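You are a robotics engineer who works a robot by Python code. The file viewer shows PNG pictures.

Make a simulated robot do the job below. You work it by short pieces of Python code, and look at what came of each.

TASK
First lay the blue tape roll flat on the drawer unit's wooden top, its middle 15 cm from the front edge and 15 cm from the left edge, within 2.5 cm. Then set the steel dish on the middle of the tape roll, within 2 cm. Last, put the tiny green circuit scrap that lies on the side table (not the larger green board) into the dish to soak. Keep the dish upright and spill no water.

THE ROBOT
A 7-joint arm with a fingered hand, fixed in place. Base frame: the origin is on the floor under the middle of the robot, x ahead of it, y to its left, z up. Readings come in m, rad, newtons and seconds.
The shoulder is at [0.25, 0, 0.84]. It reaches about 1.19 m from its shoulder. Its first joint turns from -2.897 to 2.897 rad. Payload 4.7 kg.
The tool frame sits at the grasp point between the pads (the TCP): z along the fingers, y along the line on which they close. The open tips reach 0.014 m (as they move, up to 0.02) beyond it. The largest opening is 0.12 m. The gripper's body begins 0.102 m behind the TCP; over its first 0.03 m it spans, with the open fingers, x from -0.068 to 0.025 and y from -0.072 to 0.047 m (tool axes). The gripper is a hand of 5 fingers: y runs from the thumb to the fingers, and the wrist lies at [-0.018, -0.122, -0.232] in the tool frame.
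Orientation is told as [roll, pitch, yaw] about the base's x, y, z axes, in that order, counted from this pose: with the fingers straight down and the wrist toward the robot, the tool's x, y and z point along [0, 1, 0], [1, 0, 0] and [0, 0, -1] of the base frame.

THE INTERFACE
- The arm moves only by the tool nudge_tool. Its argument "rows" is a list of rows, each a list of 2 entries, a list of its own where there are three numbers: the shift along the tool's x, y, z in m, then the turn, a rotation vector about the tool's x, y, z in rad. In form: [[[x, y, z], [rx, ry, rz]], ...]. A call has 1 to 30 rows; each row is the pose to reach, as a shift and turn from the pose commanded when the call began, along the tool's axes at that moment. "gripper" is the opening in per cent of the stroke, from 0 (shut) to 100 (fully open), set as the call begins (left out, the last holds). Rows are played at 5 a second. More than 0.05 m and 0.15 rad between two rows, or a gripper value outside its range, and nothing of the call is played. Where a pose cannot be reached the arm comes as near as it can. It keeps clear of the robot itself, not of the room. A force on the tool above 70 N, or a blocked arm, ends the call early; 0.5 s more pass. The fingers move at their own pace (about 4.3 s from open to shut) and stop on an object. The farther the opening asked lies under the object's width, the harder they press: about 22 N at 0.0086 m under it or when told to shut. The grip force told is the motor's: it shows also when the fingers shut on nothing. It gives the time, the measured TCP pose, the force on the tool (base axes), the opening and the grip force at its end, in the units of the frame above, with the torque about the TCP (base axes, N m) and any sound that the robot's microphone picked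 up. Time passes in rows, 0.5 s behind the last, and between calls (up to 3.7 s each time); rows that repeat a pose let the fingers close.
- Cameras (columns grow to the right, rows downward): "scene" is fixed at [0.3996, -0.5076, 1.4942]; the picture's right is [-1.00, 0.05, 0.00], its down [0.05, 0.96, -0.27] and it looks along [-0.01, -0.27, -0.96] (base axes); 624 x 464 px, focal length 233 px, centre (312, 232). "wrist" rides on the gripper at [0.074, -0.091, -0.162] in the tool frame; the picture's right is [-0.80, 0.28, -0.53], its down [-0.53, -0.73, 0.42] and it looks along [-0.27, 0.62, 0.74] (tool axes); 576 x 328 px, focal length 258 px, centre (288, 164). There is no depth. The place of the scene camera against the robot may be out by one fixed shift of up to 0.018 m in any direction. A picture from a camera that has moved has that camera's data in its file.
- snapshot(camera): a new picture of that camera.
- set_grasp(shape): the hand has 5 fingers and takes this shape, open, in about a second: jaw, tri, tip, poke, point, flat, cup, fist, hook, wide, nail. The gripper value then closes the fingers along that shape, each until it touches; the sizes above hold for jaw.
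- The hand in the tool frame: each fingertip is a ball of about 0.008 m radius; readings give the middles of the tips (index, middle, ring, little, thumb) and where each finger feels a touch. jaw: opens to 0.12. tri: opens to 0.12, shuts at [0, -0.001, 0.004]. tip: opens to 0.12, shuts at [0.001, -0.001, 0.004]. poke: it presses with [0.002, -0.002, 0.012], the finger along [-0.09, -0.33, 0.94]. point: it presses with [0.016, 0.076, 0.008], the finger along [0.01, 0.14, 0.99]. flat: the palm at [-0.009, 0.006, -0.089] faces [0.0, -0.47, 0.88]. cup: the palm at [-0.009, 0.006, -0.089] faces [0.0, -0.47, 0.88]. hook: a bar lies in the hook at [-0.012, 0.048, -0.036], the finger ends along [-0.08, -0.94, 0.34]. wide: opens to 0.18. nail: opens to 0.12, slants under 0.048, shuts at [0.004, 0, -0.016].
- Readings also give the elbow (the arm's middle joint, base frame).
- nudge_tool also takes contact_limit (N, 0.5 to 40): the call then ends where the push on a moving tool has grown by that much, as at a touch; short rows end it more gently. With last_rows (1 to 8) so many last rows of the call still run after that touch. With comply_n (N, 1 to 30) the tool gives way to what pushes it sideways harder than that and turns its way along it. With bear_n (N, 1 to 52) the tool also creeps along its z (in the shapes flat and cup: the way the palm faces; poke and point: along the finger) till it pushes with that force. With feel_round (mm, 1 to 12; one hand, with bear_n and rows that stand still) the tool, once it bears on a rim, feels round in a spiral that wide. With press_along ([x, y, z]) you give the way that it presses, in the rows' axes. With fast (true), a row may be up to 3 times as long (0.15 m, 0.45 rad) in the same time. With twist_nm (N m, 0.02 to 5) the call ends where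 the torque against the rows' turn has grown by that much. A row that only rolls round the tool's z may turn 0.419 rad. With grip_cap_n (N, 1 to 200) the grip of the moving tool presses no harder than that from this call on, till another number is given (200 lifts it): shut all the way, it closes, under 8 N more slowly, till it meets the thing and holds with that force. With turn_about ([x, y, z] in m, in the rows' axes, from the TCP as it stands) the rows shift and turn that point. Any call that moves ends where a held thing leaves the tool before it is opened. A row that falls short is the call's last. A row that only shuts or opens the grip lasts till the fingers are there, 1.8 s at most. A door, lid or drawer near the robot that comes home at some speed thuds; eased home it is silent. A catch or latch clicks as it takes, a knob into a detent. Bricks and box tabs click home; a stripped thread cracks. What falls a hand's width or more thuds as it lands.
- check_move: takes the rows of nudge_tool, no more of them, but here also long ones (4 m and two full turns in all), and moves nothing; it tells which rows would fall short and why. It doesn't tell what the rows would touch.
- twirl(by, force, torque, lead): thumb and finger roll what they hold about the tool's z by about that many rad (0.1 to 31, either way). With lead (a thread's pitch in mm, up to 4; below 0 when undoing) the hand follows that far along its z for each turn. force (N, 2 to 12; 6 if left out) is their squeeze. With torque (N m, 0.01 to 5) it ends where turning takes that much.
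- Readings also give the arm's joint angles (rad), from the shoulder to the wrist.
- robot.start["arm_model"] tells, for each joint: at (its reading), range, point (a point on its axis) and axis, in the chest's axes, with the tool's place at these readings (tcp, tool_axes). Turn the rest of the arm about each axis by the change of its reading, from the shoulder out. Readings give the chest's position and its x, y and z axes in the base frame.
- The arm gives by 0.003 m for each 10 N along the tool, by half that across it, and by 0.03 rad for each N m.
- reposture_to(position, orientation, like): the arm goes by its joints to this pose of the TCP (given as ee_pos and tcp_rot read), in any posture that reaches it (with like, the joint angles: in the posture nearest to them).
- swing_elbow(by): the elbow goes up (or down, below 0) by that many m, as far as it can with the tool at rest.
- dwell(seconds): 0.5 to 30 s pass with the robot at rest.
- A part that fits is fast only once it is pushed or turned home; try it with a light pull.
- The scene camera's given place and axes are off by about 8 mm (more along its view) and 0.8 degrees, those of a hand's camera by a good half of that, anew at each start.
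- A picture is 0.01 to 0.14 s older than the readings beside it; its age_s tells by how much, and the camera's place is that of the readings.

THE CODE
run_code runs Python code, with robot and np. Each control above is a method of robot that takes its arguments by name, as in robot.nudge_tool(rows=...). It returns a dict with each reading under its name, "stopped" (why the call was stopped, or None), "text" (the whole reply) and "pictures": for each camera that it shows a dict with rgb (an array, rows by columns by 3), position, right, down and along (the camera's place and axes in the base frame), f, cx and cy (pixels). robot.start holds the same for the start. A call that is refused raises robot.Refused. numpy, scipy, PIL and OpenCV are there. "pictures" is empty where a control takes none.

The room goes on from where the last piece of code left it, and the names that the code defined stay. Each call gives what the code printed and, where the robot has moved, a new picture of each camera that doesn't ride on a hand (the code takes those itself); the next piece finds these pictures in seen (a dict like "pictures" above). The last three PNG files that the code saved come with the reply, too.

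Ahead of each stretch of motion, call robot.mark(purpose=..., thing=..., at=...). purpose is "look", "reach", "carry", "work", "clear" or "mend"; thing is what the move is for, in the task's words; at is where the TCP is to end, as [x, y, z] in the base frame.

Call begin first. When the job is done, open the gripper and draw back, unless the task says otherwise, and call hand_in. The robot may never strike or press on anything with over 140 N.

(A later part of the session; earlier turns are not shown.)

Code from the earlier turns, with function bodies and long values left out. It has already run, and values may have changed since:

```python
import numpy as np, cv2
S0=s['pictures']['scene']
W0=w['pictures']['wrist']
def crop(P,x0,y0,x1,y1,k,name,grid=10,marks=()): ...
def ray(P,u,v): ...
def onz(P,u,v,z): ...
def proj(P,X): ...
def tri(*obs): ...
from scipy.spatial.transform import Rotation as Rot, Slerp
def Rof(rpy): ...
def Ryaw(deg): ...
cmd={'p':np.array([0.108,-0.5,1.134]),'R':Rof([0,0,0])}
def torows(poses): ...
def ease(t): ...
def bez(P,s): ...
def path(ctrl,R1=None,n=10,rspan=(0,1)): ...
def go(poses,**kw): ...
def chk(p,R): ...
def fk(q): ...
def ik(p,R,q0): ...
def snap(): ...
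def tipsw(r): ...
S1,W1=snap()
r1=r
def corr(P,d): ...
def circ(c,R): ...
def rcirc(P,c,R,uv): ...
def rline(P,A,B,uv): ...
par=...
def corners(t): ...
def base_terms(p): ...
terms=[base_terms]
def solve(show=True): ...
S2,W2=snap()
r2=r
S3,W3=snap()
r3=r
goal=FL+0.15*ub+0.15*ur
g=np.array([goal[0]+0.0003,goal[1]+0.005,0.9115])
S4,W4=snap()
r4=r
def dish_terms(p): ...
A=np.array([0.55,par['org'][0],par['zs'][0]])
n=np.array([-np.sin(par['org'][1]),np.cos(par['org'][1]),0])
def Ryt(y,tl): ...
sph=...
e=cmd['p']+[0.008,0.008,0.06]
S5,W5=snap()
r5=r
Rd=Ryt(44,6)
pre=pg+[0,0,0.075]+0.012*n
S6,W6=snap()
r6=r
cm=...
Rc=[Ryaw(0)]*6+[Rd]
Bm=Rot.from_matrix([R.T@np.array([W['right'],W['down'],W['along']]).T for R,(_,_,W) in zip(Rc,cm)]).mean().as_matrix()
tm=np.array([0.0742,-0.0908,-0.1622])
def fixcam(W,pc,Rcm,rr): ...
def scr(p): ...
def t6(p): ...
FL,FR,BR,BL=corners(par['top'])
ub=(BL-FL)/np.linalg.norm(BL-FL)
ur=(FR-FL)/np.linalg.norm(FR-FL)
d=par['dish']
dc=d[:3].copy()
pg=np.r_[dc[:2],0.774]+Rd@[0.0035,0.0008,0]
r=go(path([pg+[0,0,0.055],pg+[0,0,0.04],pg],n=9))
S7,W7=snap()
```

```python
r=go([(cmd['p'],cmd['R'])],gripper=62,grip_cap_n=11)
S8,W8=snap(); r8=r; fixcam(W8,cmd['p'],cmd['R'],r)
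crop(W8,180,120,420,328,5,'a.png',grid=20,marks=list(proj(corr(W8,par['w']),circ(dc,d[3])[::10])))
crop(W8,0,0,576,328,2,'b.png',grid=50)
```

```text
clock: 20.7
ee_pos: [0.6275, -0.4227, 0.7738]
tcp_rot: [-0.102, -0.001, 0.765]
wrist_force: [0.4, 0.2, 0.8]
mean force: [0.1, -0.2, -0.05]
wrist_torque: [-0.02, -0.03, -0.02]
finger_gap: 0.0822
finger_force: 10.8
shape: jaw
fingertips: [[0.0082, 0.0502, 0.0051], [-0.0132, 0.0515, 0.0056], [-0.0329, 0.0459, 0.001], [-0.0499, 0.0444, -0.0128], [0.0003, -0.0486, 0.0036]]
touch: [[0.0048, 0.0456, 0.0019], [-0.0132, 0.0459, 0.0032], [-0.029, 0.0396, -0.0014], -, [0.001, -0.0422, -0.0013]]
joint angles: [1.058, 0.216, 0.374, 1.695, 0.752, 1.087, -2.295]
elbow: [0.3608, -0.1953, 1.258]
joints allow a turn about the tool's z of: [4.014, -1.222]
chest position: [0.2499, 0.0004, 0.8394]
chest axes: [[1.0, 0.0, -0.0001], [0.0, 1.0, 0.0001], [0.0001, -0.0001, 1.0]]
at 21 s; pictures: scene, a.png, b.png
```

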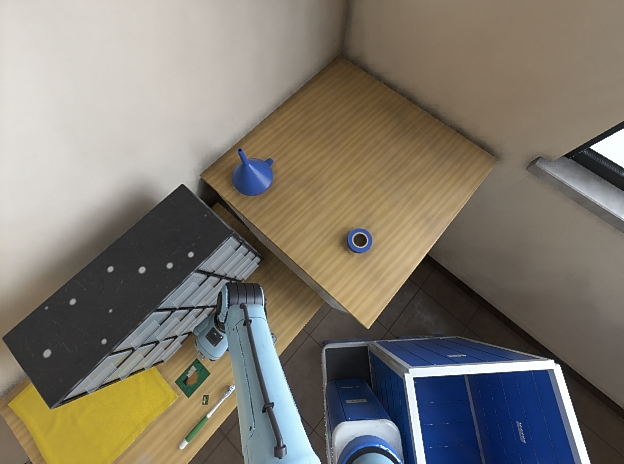

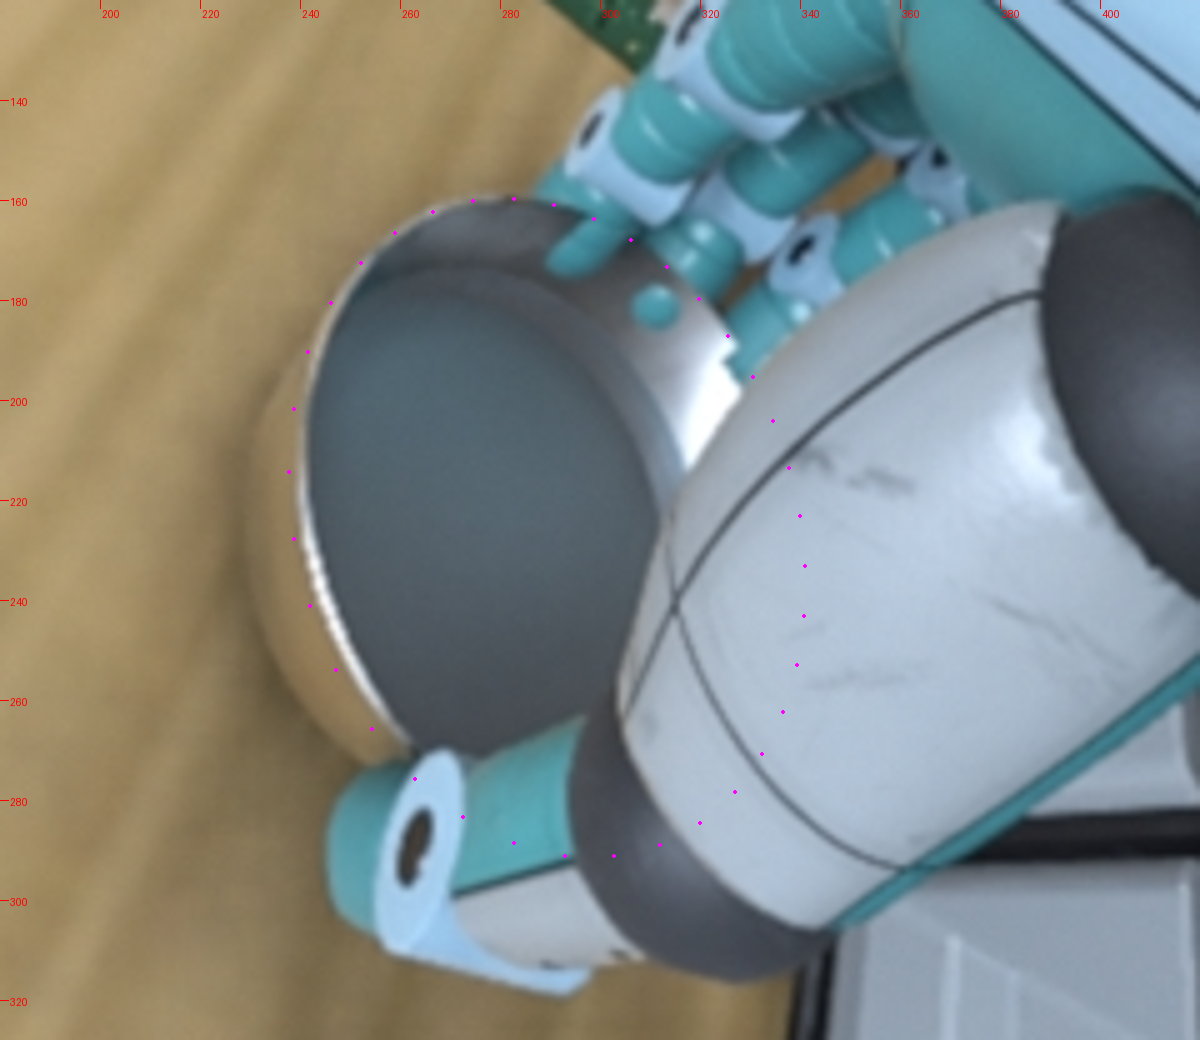

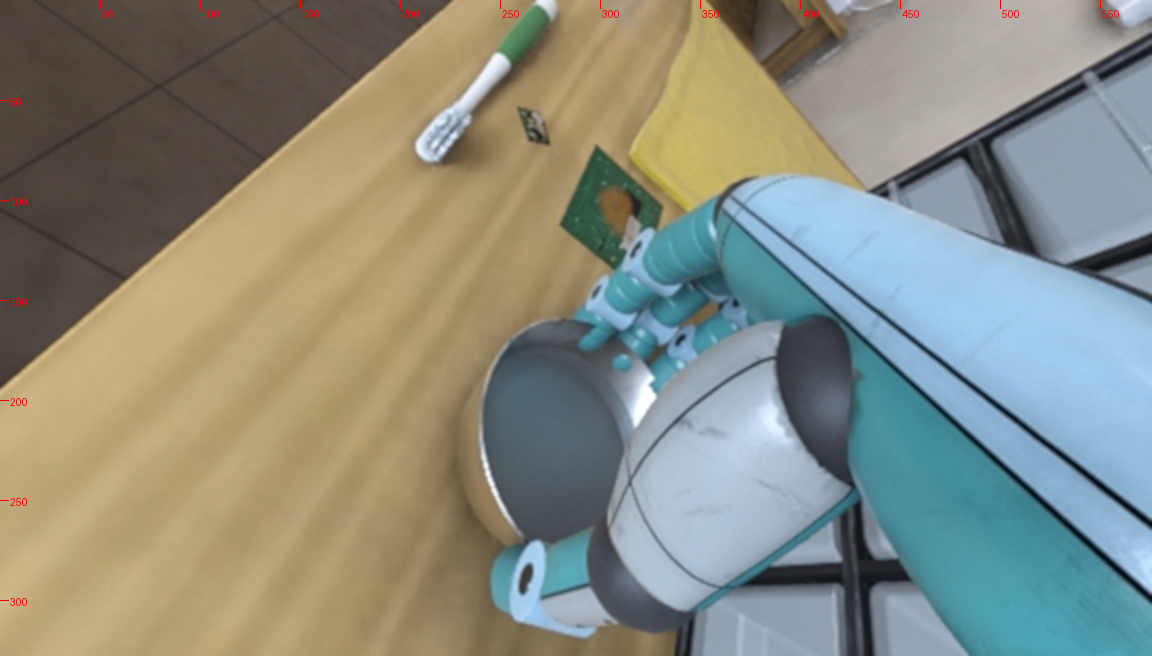

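```python
Rp=Ryt(15,6)
off=Rd.T@(np.r_[dc[:2],par['zs']]-pg)+[-0.0007,0,0]   # dish base centre in tool axes
tt=np.r_[par['tape2'],par['top'][5]+0.0195]
pl=tt-Rp@off; print(off,pl)
robot.mark(purpose='carry',thing='steel dish',at=pl.tolist())
r=go(path([pg+[0,0,0.025],pg+[0,0,0.045]+0.008*n],n=7))
S9,W9=snap(); r9=r; fixcam(W9,cmd['p'],cmd['R'],r)
crop(W9,180,120,420,328,5,'a.png',grid=20,marks=list(proj(corr(W8,par['w']),circ(dc,d[3])[::10])))
```

```text
[-0.0018187  -0.0008      0.02265656] [ 0.26228357 -0.63554621  0.93810627]
clock: 22.6
ee_pos: [0.6223, -0.4179, 0.8186]
tcp_rot: [-0.102, -0.001, 0.765]
wrist_force: [-0.4, -0.3, -1.2]
wrist_torque: [-0.03, 0.02, 0.04]
finger_gap: 0.0823
finger_force: 11.2
shape: jaw
fingertips: [[0.0067, 0.0505, 0.0053], [-0.0132, 0.0515, 0.0056], [-0.0329, 0.0459, 0.001], [-0.0488, 0.0423, -0.0128], [0.0003, -0.0486, 0.0036]]
touch: [[0.005, 0.045, 0.0023], [-0.0127, 0.0456, 0.0028], [-0.0298, 0.0396, -0.0014], -, [-0.0006, -0.0427, -0.0025]]
joint angles: [1.061, 0.168, 0.34, 1.695, 0.726, 1.148, -2.239]
elbow: [0.3452, -0.1708, 1.272]
joints allow a turn about the tool's z of: [1.571, -1.222]
chest position: [0.2499, 0.0004, 0.8394]
chest axes: [[1.0, 0.0, -0.0001], [0.0, 1.0, 0.0001], [0.0001, -0.0001, 1.0]]
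at 23 s; pictures: scene, a.png
```

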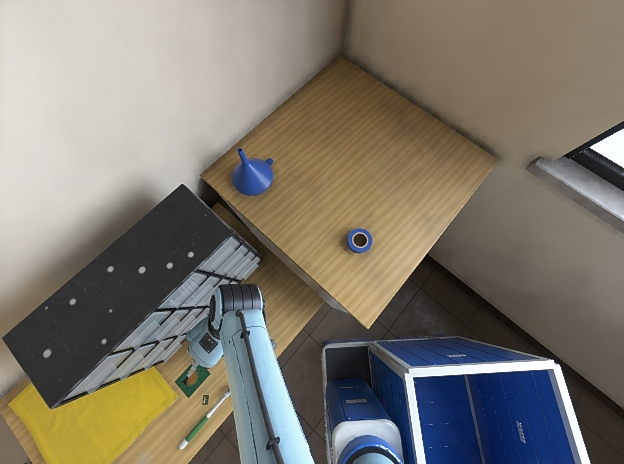

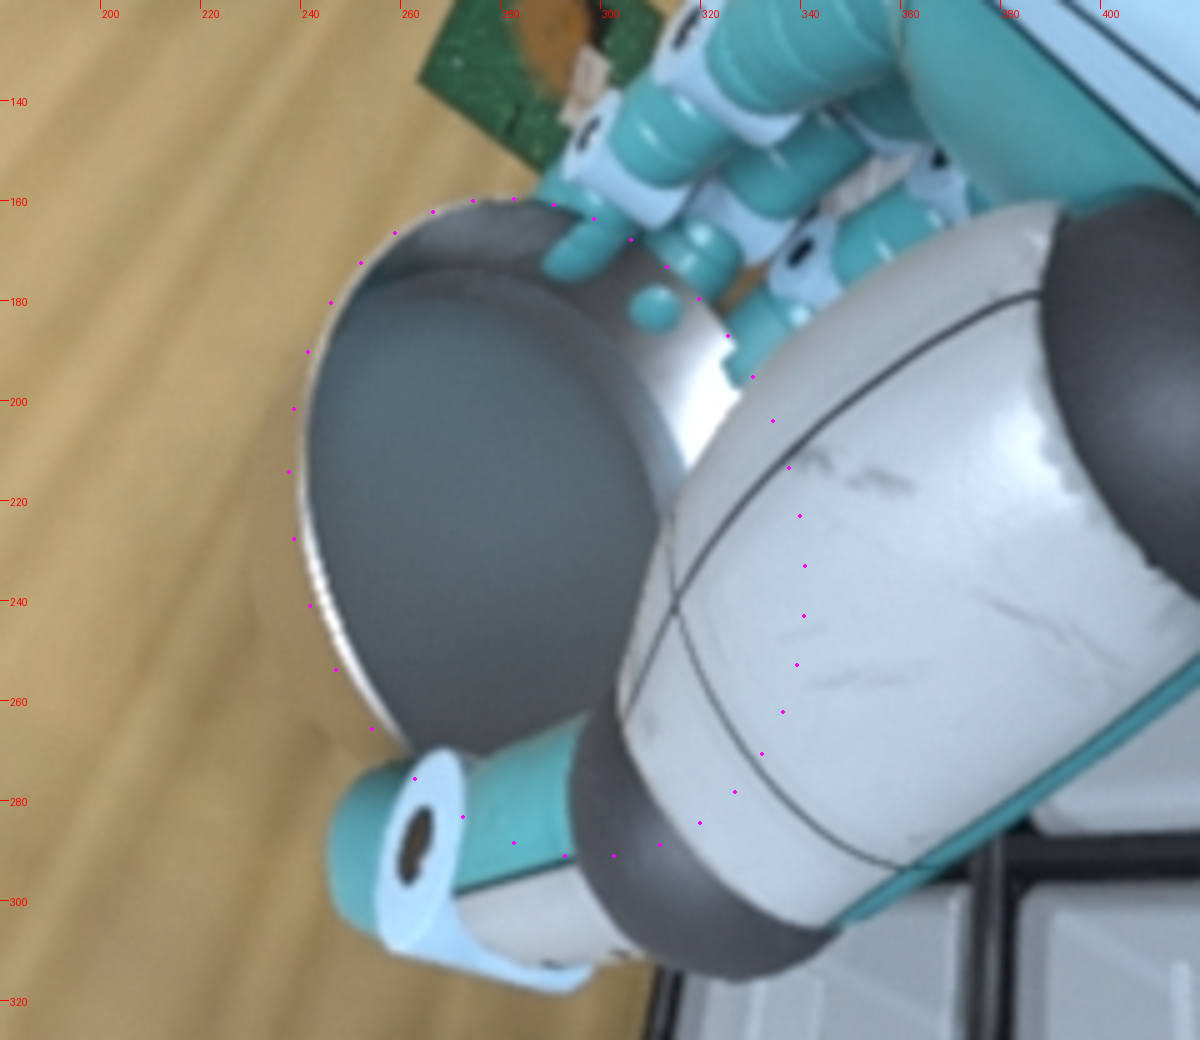

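```python
P=path([cmd['p']+[0,0,0.19]+0.03*n,[0.45,-0.50,1.02],pl+[0,0,0.085],pl+[0,0,0.007]],Rp,n=27,rspan=(0.25,0.9))
ok=True
for p,R in P:
    b=p+R@off; cl=((p+sph[:,:3]@R.T-A)@n-sph[:,3]).min(); ed=-(b-FL)@ur; dt=np.linalg.norm(b[:2]-tt[:2])
    if cl<0.03 or (ed<0.11 and b[2]<FL[2]+0.025): ok=False
    print(b.round(3),cl.round(3),ed.round(3),dt.round(3))
c=robot.check_move(rows=torows(P))['text']; print(c)
if ok and c.startswith('every'):
    r=go(P)
    S10,W10=snap(); r10=r; fixcam(W10,cmd['p'],cmd['R'],r)
    crop(W10,180,120,420,328,5,'a.png',grid=20,marks=list(proj(corr(W8,par['w']),circ(dc,d[3])[::10])))
    crop(S10,310,190,430,290,8,'b.png',grid=20,marks=list(proj(corr(S10,par['s']),circ(tt+[0,0,0.037],d[3])[::15])))
```

```text
[ 0.623 -0.42   0.798] 0.034 0.261 0.423
[ 0.623 -0.419  0.804] 0.035 0.261 0.422
[ 0.621 -0.418  0.813] 0.036 0.261 0.421
[ 0.619 -0.418  0.825] 0.038 0.259 0.42
[ 0.615 -0.417  0.841] 0.041 0.257 0.417
[ 0.609 -0.418  0.858] 0.045 0.252 0.411
[ 0.601 -0.421  0.878] 0.049 0.244 0.403
[ 0.588 -0.426  0.899] 0.055 0.232 0.39
[ 0.572 -0.433  0.918] 0.063 0.215 0.372
[ 0.552 -0.444  0.935] 0.069 0.194 0.35
[ 0.53  -0.457  0.95 ] 0.074 0.169 0.324
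[ 0.506 -0.472  0.961] 0.078 0.141 0.295
[ 0.48  -0.489  0.97 ] 0.082 0.111 0.265
[ 0.454 -0.506  0.976] 0.086 0.08 0.233
[ 0.428 -0.524  0.98 ] 0.089 0.049 0.202
[ 0.403 -0.541  0.982] 0.092 0.019 0.171
[ 0.378 -0.558  0.982] 0.095 -0.01 0.141
[ 0.355 -0.574  0.98 ] 0.097 -0.038 0.113
[ 0.333 -0.59   0.977] 0.1 -0.064 0.086
[ 0.313 -0.603  0.972] 0.102 -0.088 0.063
[ 0.296 -0.616  0.966] 0.104 -0.109 0.042
[ 0.283 -0.626  0.958] 0.106 -0.126 0.024
[ 0.272 -0.633  0.948] 0.108 -0.138 0.012
[ 0.266 -0.637  0.939] 0.109 -0.146 0.004
[ 0.263 -0.639  0.93 ] 0.109 -0.149 0.001
[ 0.263 -0.64   0.925] 0.109 -0.15 0.0
[ 0.263 -0.64   0.923] 0.109 -0.15 0.0
every row is in reach
fingertips at the last pose, as now bent (base frame): [[0.31, -0.617, 0.94], [0.317, -0.635, 0.942], [0.316, -0.656, 0.948], [0.317, -0.671, 0.963], [0.216, -0.649, 0.941]]
clock: 28.4
ee_pos: [0.262, -0.6363, 0.945]
tcp_rot: [-0.106, 0.004, 0.263]
wrist_force: [-1.0, -0.2, 0.0]
wrist_torque: [0.0, 0.0, 0.0]
finger_gap: 0.0804
finger_force: 10.8
shape: jaw
fingertips: [[0.0065, 0.0509, 0.0051], [-0.0132, 0.0515, 0.0056], [-0.0321, 0.0462, 0.0011], [-0.0503, 0.0436, -0.0127], [0.001, -0.0487, 0.0035]]
touch: [[0.0036, 0.046, 0.0014], [-0.0135, 0.0451, 0.0036], [-0.0291, 0.0399, 0.0002], -, [-0.0001, -0.0424, -0.0014]]
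joint angles: [1.731, 0.342, 0.194, 1.318, 0.62, 1.511, -2.14]
elbow: [0.2111, -0.2379, 1.2573]
joints allow a turn about the tool's z of: [1.571, -1.047]
chest position: [0.2499, 0.0003, 0.8394]
chest axes: [[1.0, 0.0, -0.0001], [0.0, 1.0, 0.0002], [0.0001, -0.0002, 1.0]]
at 28 s; pictures: scene, a.png, b.png
```

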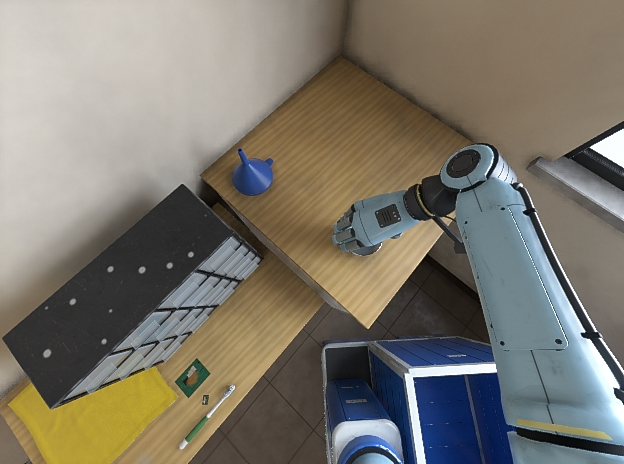

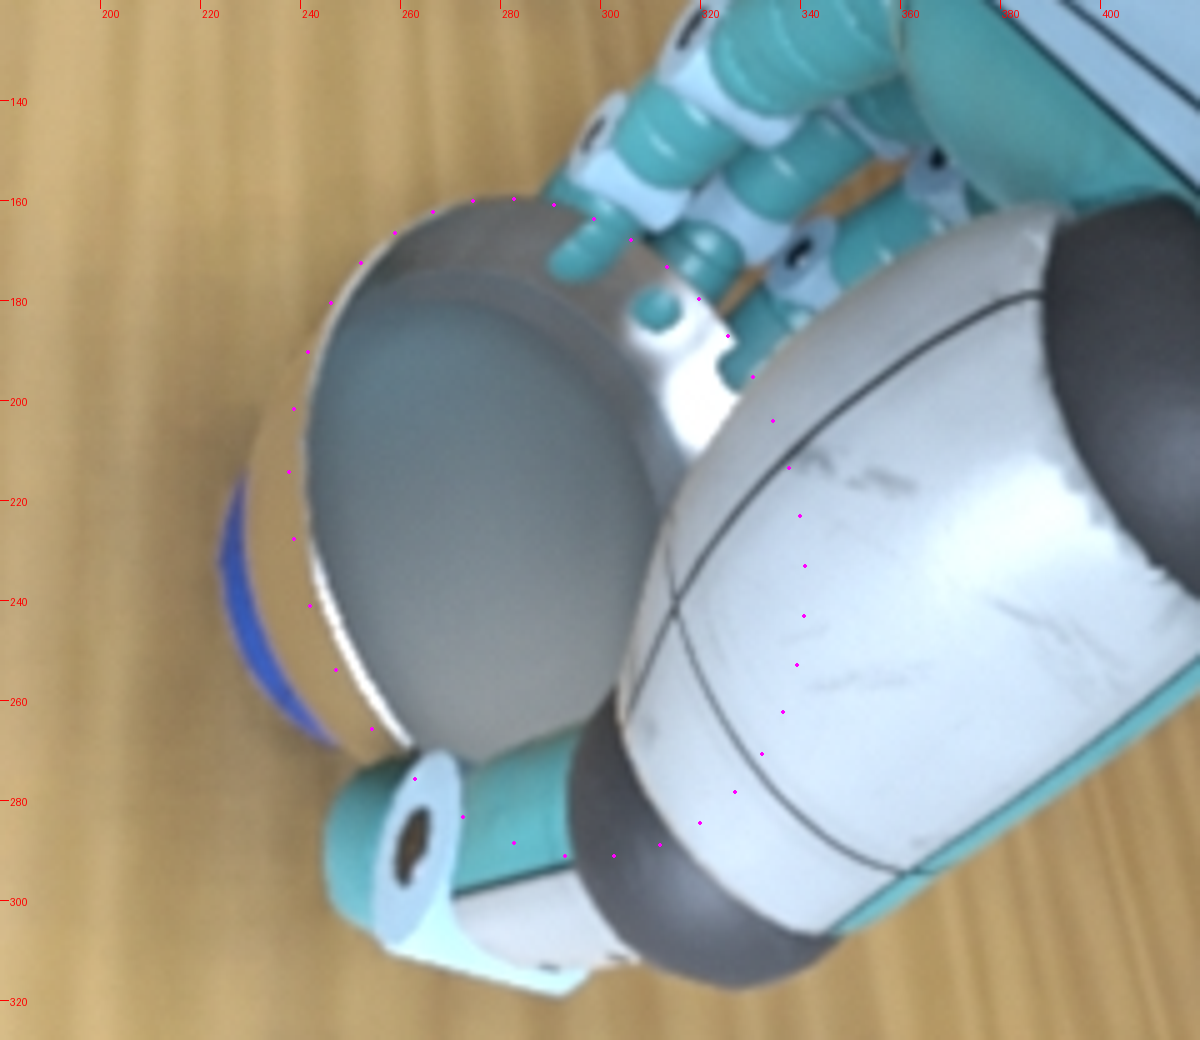

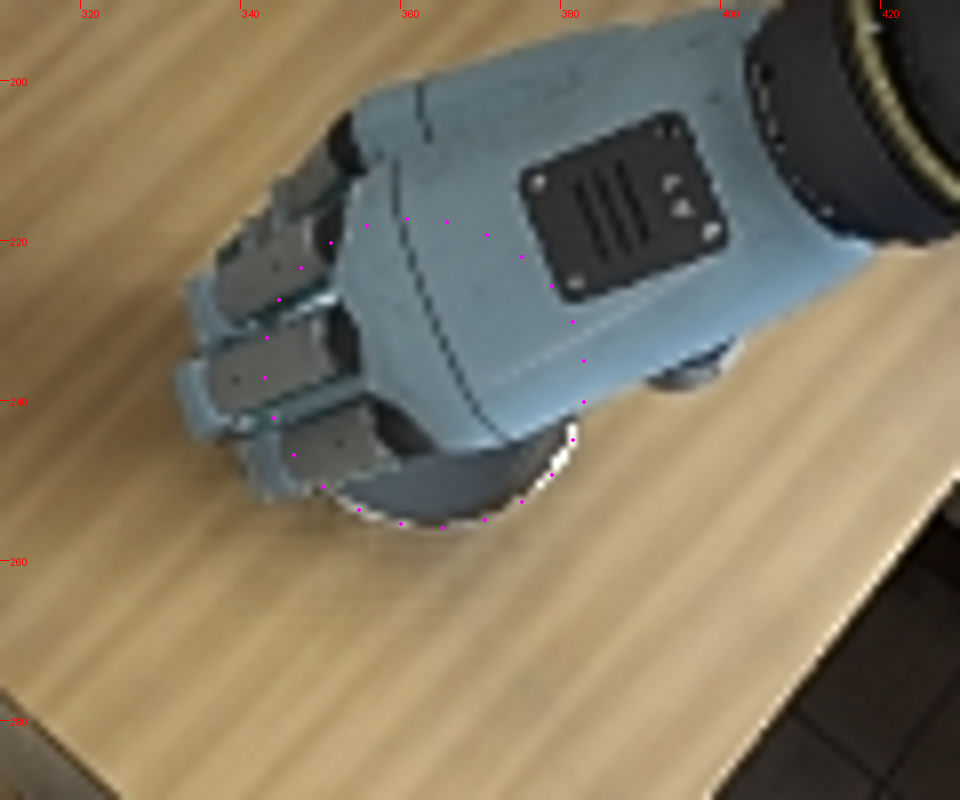

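```python
p0=cmd['p'].copy()
r=go([(p0-[0,0,z],cmd['R']) for z in (0.002,0.004,0.0055,0.0067,0.0077,0.0087,0.0097,0.0105)],contact_limit=2.5)
S11,W11=snap(); r11=r
crop(W11,180,120,420,328,5,'a.png',grid=20,marks=list(proj(corr(W8,par['w']),circ(dc,d[3])[::10]))+list(proj(corr(W11,par['w']),circ(tt-[0,0,0.0195],0.0317)[::10])))
```

```text
clock: 30.6
ee_pos: [0.2632, -0.6363, 0.9374]
tcp_rot: [-0.105, 0.002, 0.263]
wrist_force: [-0.6, 0.4, 0.7]
wrist_torque: [0.02, -0.03, 0.01]
finger_gap: 0.0792
finger_force: 11.0
shape: jaw
fingertips: [[0.0069, 0.0498, 0.0049], [-0.0128, 0.0516, 0.0044], [-0.0327, 0.0455, 0.0008], [-0.0503, 0.0436, -0.0127], [0.0004, -0.0494, 0.0038]]
touch: [[0.0055, 0.0444, 0.0031], [-0.0128, 0.0454, 0.0027], [-0.0289, 0.04, -0.0005], -, [-0.0012, -0.0431, -0.0015]]
joint angles: [1.73, 0.34, 0.201, 1.325, 0.621, 1.499, -2.149]
elbow: [0.2101, -0.2422, 1.2565]
joints allow a turn about the tool's z of: [1.571, -1.047]
chest position: [0.2498, 0.0004, 0.8394]
chest axes: [[1.0, 0.0, -0.0001], [0.0, 1.0, 0.0001], [0.0001, -0.0001, 1.0]]
stopped in row 8: the force on the tool changed by as much as was asked; the commanded pose now lies on the row's line, as far along as the tool got
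at 31 s; pictures: scene, a.png
```

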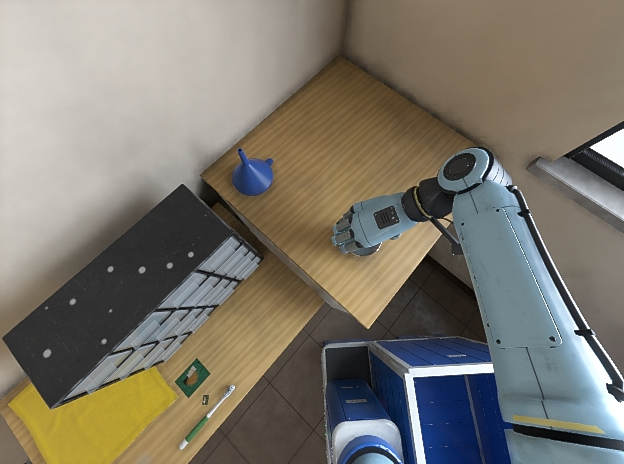

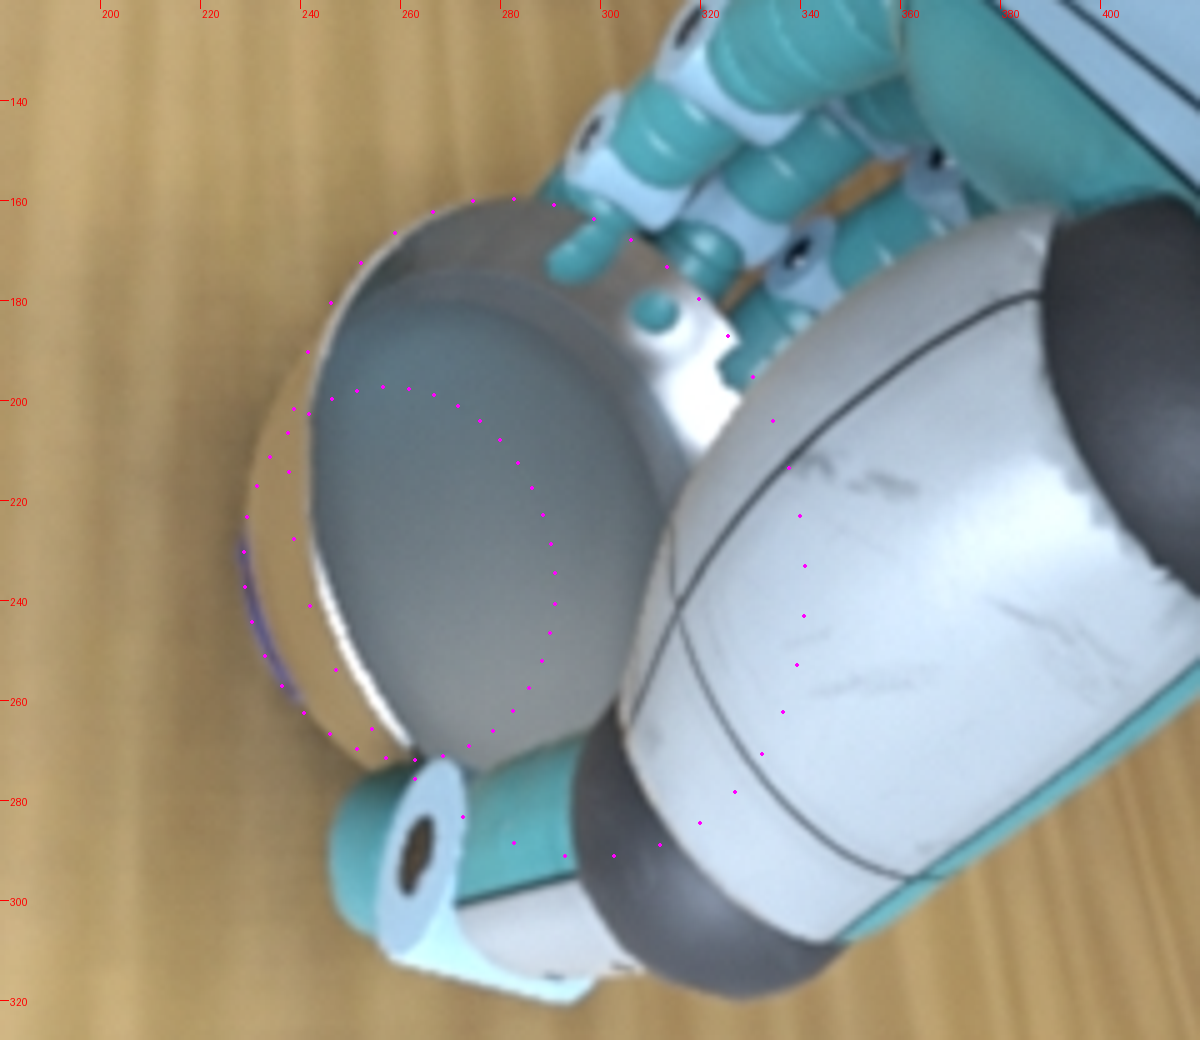

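```python
cmd['p']=np.r_[p0[:2],0.9374]
e=cmd['p']+[0.006,0.006,0.065]
robot.mark(purpose='clear',thing='steel dish',at=e.tolist())
r=go([(cmd['p'],cmd['R'])]+path([cmd['p']+[0,0,0.05],e],n=6),gripper=97)
S12,W12=snap(); r12=r; fixcam(W12,cmd['p'],cmd['R'],r)
crop(W12,0,0,576,328,2,'a.png',grid=50,marks=list(proj(corr(W12,par['w']),circ(tt+[0,0,0.03],d[3])[::10])))
crop(W8,200,20,330,140,8,'b.png',marks=list(proj(corr(W8,par['w']),scr(par))))
crop(W8,252,48,282,78,30,'c.png',grid=5,marks=list(proj(corr(W8,par['w']),scr(par))))
```

```text
clock: 33.7
ee_pos: [0.269, -0.6313, 1.0016]
tcp_rot: [-0.106, 0.004, 0.263]
wrist_force: [-0.2, 0.6, 1.0]
wrist_torque: [0.0, -0.03, 0.04]
finger_gap: 0.1148
finger_force: 0.1
shape: jaw
fingertips: [[0.0072, 0.0672, 0.0045], [-0.0138, 0.0664, 0.0044], [-0.0322, 0.067, 0.0001], [-0.051, 0.0642, -0.0195], [-0.0003, -0.0677, 0.0034]]
joint angles: [1.721, 0.33, 0.15, 1.262, 0.62, 1.595, -2.068]
elbow: [0.2145, -0.2246, 1.2693]
joints allow a turn about the tool's z of: [1.745, -0.873]
chest position: [0.2499, 0.0004, 0.8394]
chest axes: [[1.0, 0.0, -0.0001], [0.0, 1.0, 0.0001], [0.0001, -0.0001, 1.0]]
at 34 s; pictures: scene, a.png, b.png, c.png
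```

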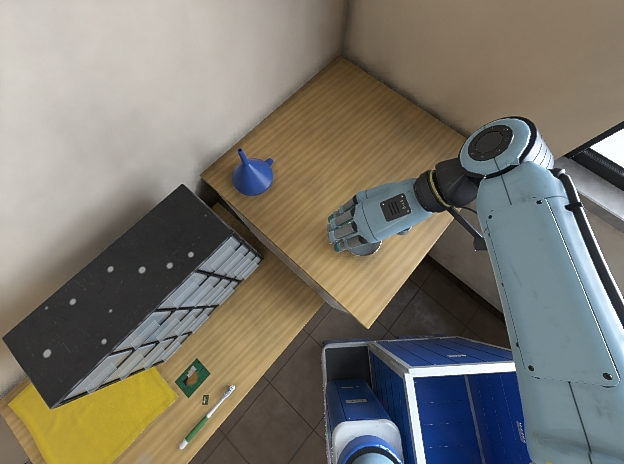

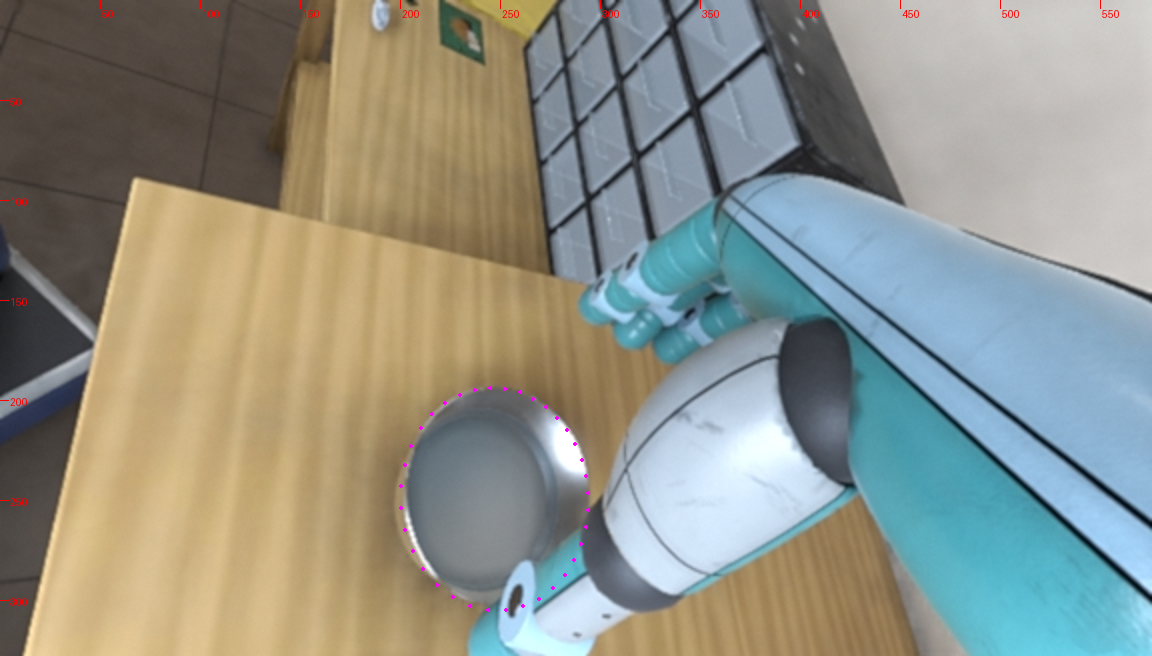

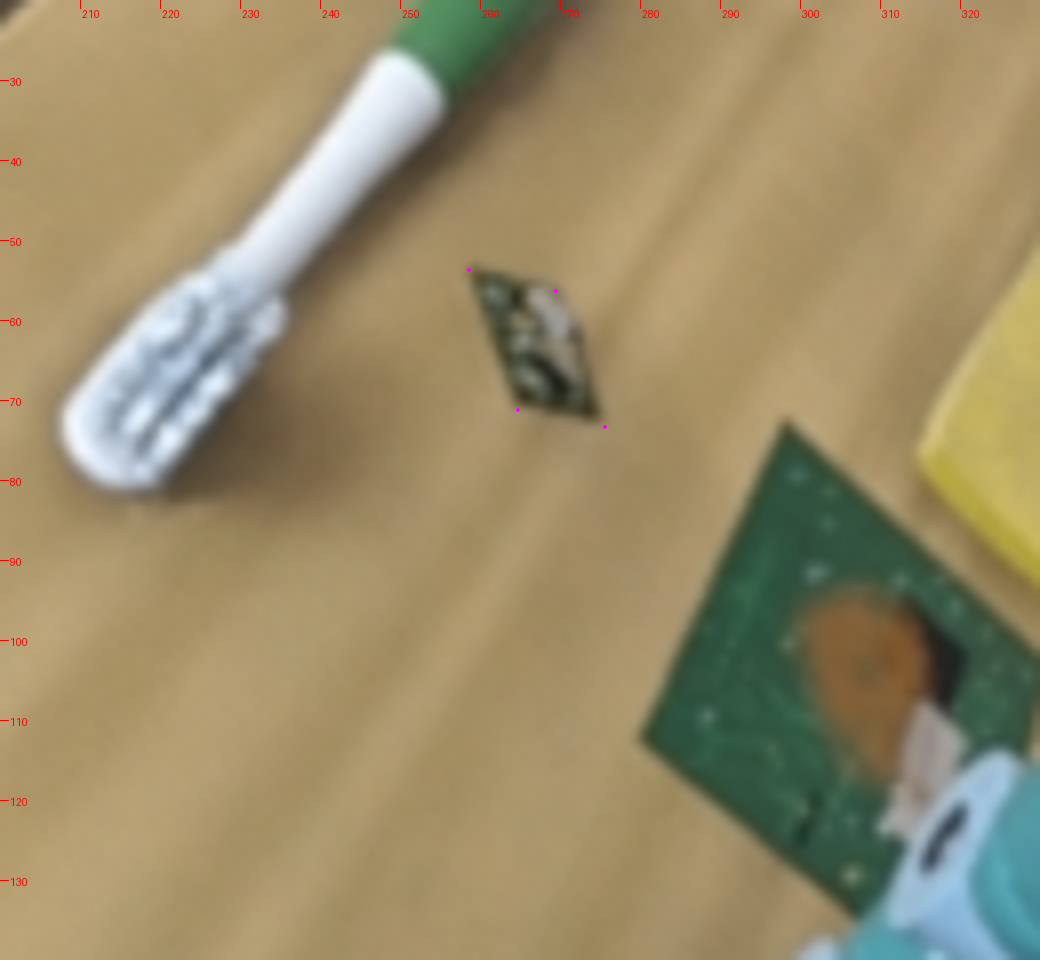

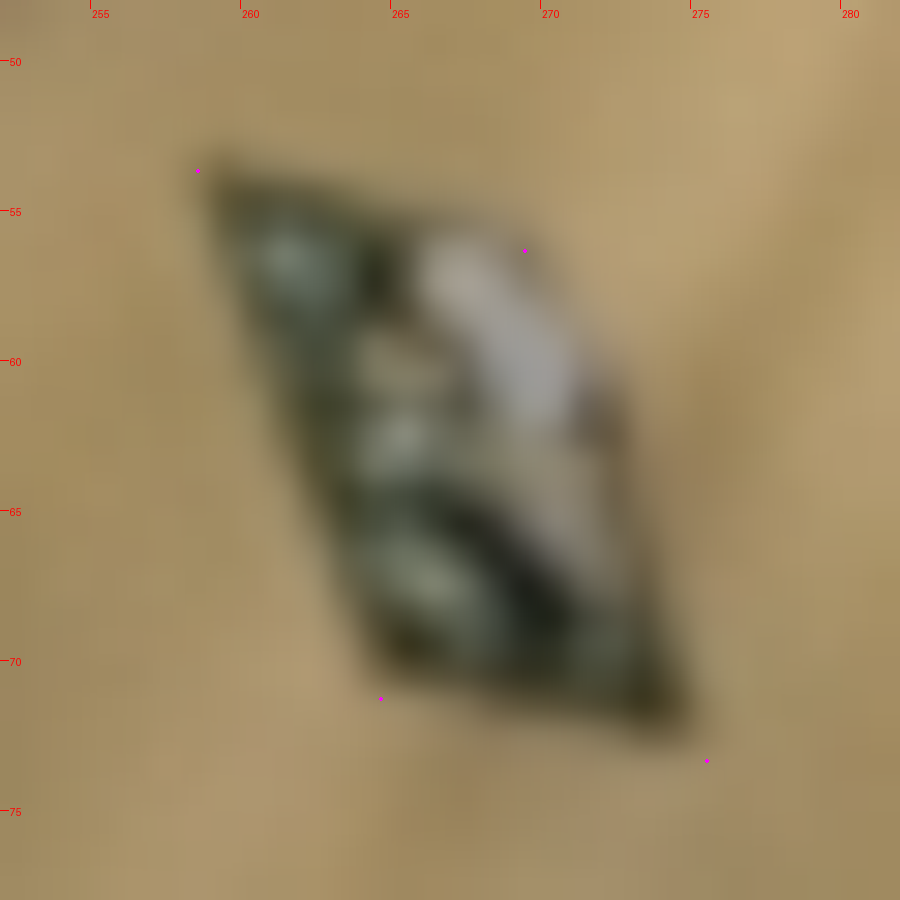

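```python
S=corr(S0,par['s']); w6=corr(W6,par['w']); w8=corr(W8,par['w'])
print('head',tri((S,230,390.5),(w6,199,118),(w8,220,68)))
print('neck end',tri((S,224.3,397.3),(w6,209,106.5),(w8,231.5,53)))
print('tb1',tri((S,207.3,417),(w6,230.7,77.5),(w8,252,27.5)))
sc=np.r_[par['scrap'][:2]+[0.0002,0.0004],par['zs']]
Rs=Ryaw(-2.5)
ps=sc-Rs@[0.004,0,0]
pre=ps+[0,0,0.04]
P=path([[0.47,-0.42,1.04],pre+[-0.03,0.01,0.19],pre],Rs,n=21,rspan=(0,0.8))
ok=True
for p,R in P:
    thumb=p+R@[0,-0.078,0.012]; cl=((p+sph[:,:3]@R.T-A)@n-sph[:,3]).min(); ed=-(thumb-FL)@ur
    if cl<0.04 or (ed<0.06 and thumb[2]<FL[2]+0.04): ok=False
    print(p.round(3),cl.round(3),ed.round(3))
print('max step',np.linalg.norm(np.diff([p for p,_ in P],axis=0),axis=1).max())
c=robot.check_move(rows=torows(P))['text']; print(c)
if ok and c.startswith('every'):
    robot.mark(purpose='reach',thing='tiny green circuit scrap',at=ps.tolist())
    print(robot.set_grasp(shape='nail')['text'])
    r=go(P,gripper=21)
    S13,W13=snap(); r13=r; fixcam(W13,cmd['p'],cmd['R'],r); w=corr(W13,par['w'])
    crop(W13,0,0,576,328,2,'a.png',grid=50,marks=list(proj(w,scr(par)))+list(proj(w,tipsw(r))))
    crop(W13,200,150,380,310,6,'b.png',marks=list(proj(w,scr(par)))+list(proj(w,tipsw(r))))
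    crop(S13,130,330,300,464,6,'c.png',grid=20)
```

```text
head (array([ 0.62616382, -0.27671662,  0.75746875]), [array([0.2, 0.1]), array([0.8, 0. ]), array([-0.2,  0.2])])
neck end (array([ 0.63859325, -0.26462368,  0.7644881 ]), [array([ 0.2, -0.2]), array([ 0.6, -1.2]), array([-0.3,  1. ])])
tb1 (array([ 0.68233601, -0.22050006,  0.76147685]), [array([0., 0.]), array([-0.4, -0.3]), array([0.6, 0.5])])
[ 0.271 -0.627  1.003] 0.109 -0.203
[ 0.278 -0.619  1.004] 0.109 -0.192
[ 0.291 -0.606  1.006] 0.108 -0.173
[ 0.308 -0.588  1.009] 0.108 -0.147
[ 0.33  -0.566  1.011] 0.107 -0.115
[ 0.356 -0.54   1.013] 0.106 -0.078
[ 0.385 -0.511  1.013] 0.104 -0.035
[ 0.418 -0.48   1.012] 0.102 0.011
[ 0.452 -0.447  1.008] 0.1 0.06
[ 0.488 -0.414  1.001] 0.097 0.11
[ 0.524 -0.382  0.991] 0.094 0.16
[ 0.559 -0.351  0.976] 0.09 0.208
[ 0.593 -0.323  0.956] 0.085 0.253
[ 0.622 -0.3    0.932] 0.08 0.291
[ 0.647 -0.282  0.904] 0.075 0.322
[ 0.666 -0.27   0.875] 0.07 0.344
[ 0.678 -0.264  0.847] 0.066 0.358
[ 0.686 -0.261  0.824] 0.062 0.365
[ 0.69  -0.261  0.806] 0.059 0.368
[ 0.693 -0.261  0.795] 0.058 0.37
[ 0.693 -0.261  0.792] 0.057 0.37
max step 0.049853369175310774
every row is in reach
fingertips at the last pose, as now bent (base frame): [[0.761, -0.257, 0.788], [0.76, -0.277, 0.787], [0.759, -0.296, 0.792], [0.755, -0.315, 0.812], [0.626, -0.258, 0.789]]
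clock: 34.6
ee_pos: [0.2689, -0.6313, 1.0017]
tcp_rot: [-0.106, 0.004, 0.263]
wrist_force: [0.3, 0.0, 0.4]
wrist_torque: [0.0, 0.01, 0.01]
finger_gap: 0.1157
finger_force: 0.1
shape: nail
fingertips: [[0.0, 0.0663, 0.0044], [-0.0097, -0.0039, -0.0537], [-0.0297, -0.0088, -0.0593], [-0.0444, -0.0108, -0.0685], [-0.0005, -0.0682, 0.0027]]
joint angles: [1.723, 0.33, 0.15, 1.262, 0.621, 1.597, -2.068]
elbow: [0.2156, -0.2271, 1.269]
chest position: [0.2499, 0.0004, 0.8394]
chest axes: [[1.0, 0.0, -0.0001], [0.0, 1.0, 0.0001], [0.0001, -0.0001, 1.0]]
clock: 39.4
ee_pos: [0.6949, -0.2598, 0.7907]
tcp_rot: [-0.001, 0.002, -0.043]
wrist_force: [0.5, -0.1, -1.3]
wrist_torque: [0.04, 0.01, -0.01]
finger_gap: 0.0251
finger_force: 0.0
shape: nail
fingertips: [[0.0031, 0.0211, -0.0151], [-0.0096, -0.0031, -0.0563], [-0.0296, -0.0084, -0.0657], [-0.0427, -0.0099, -0.0723], [0.003, -0.0217, -0.0165]]
joint angles: [0.703, -0.171, 0.522, 1.991, 0.986, 0.457, -1.492]
elbow: [0.3139, -0.0522, 1.2941]
joints allow a turn about the tool's z of: [0.349, -2.443]
chest position: [0.2499, 0.0005, 0.8394]
chest axes: [[1.0, 0.0, -0.0001], [0.0, 1.0, 0.0], [0.0001, 0.0, 1.0]]
at 39 s; pictures: scene, a.png, b.png, c.png
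```

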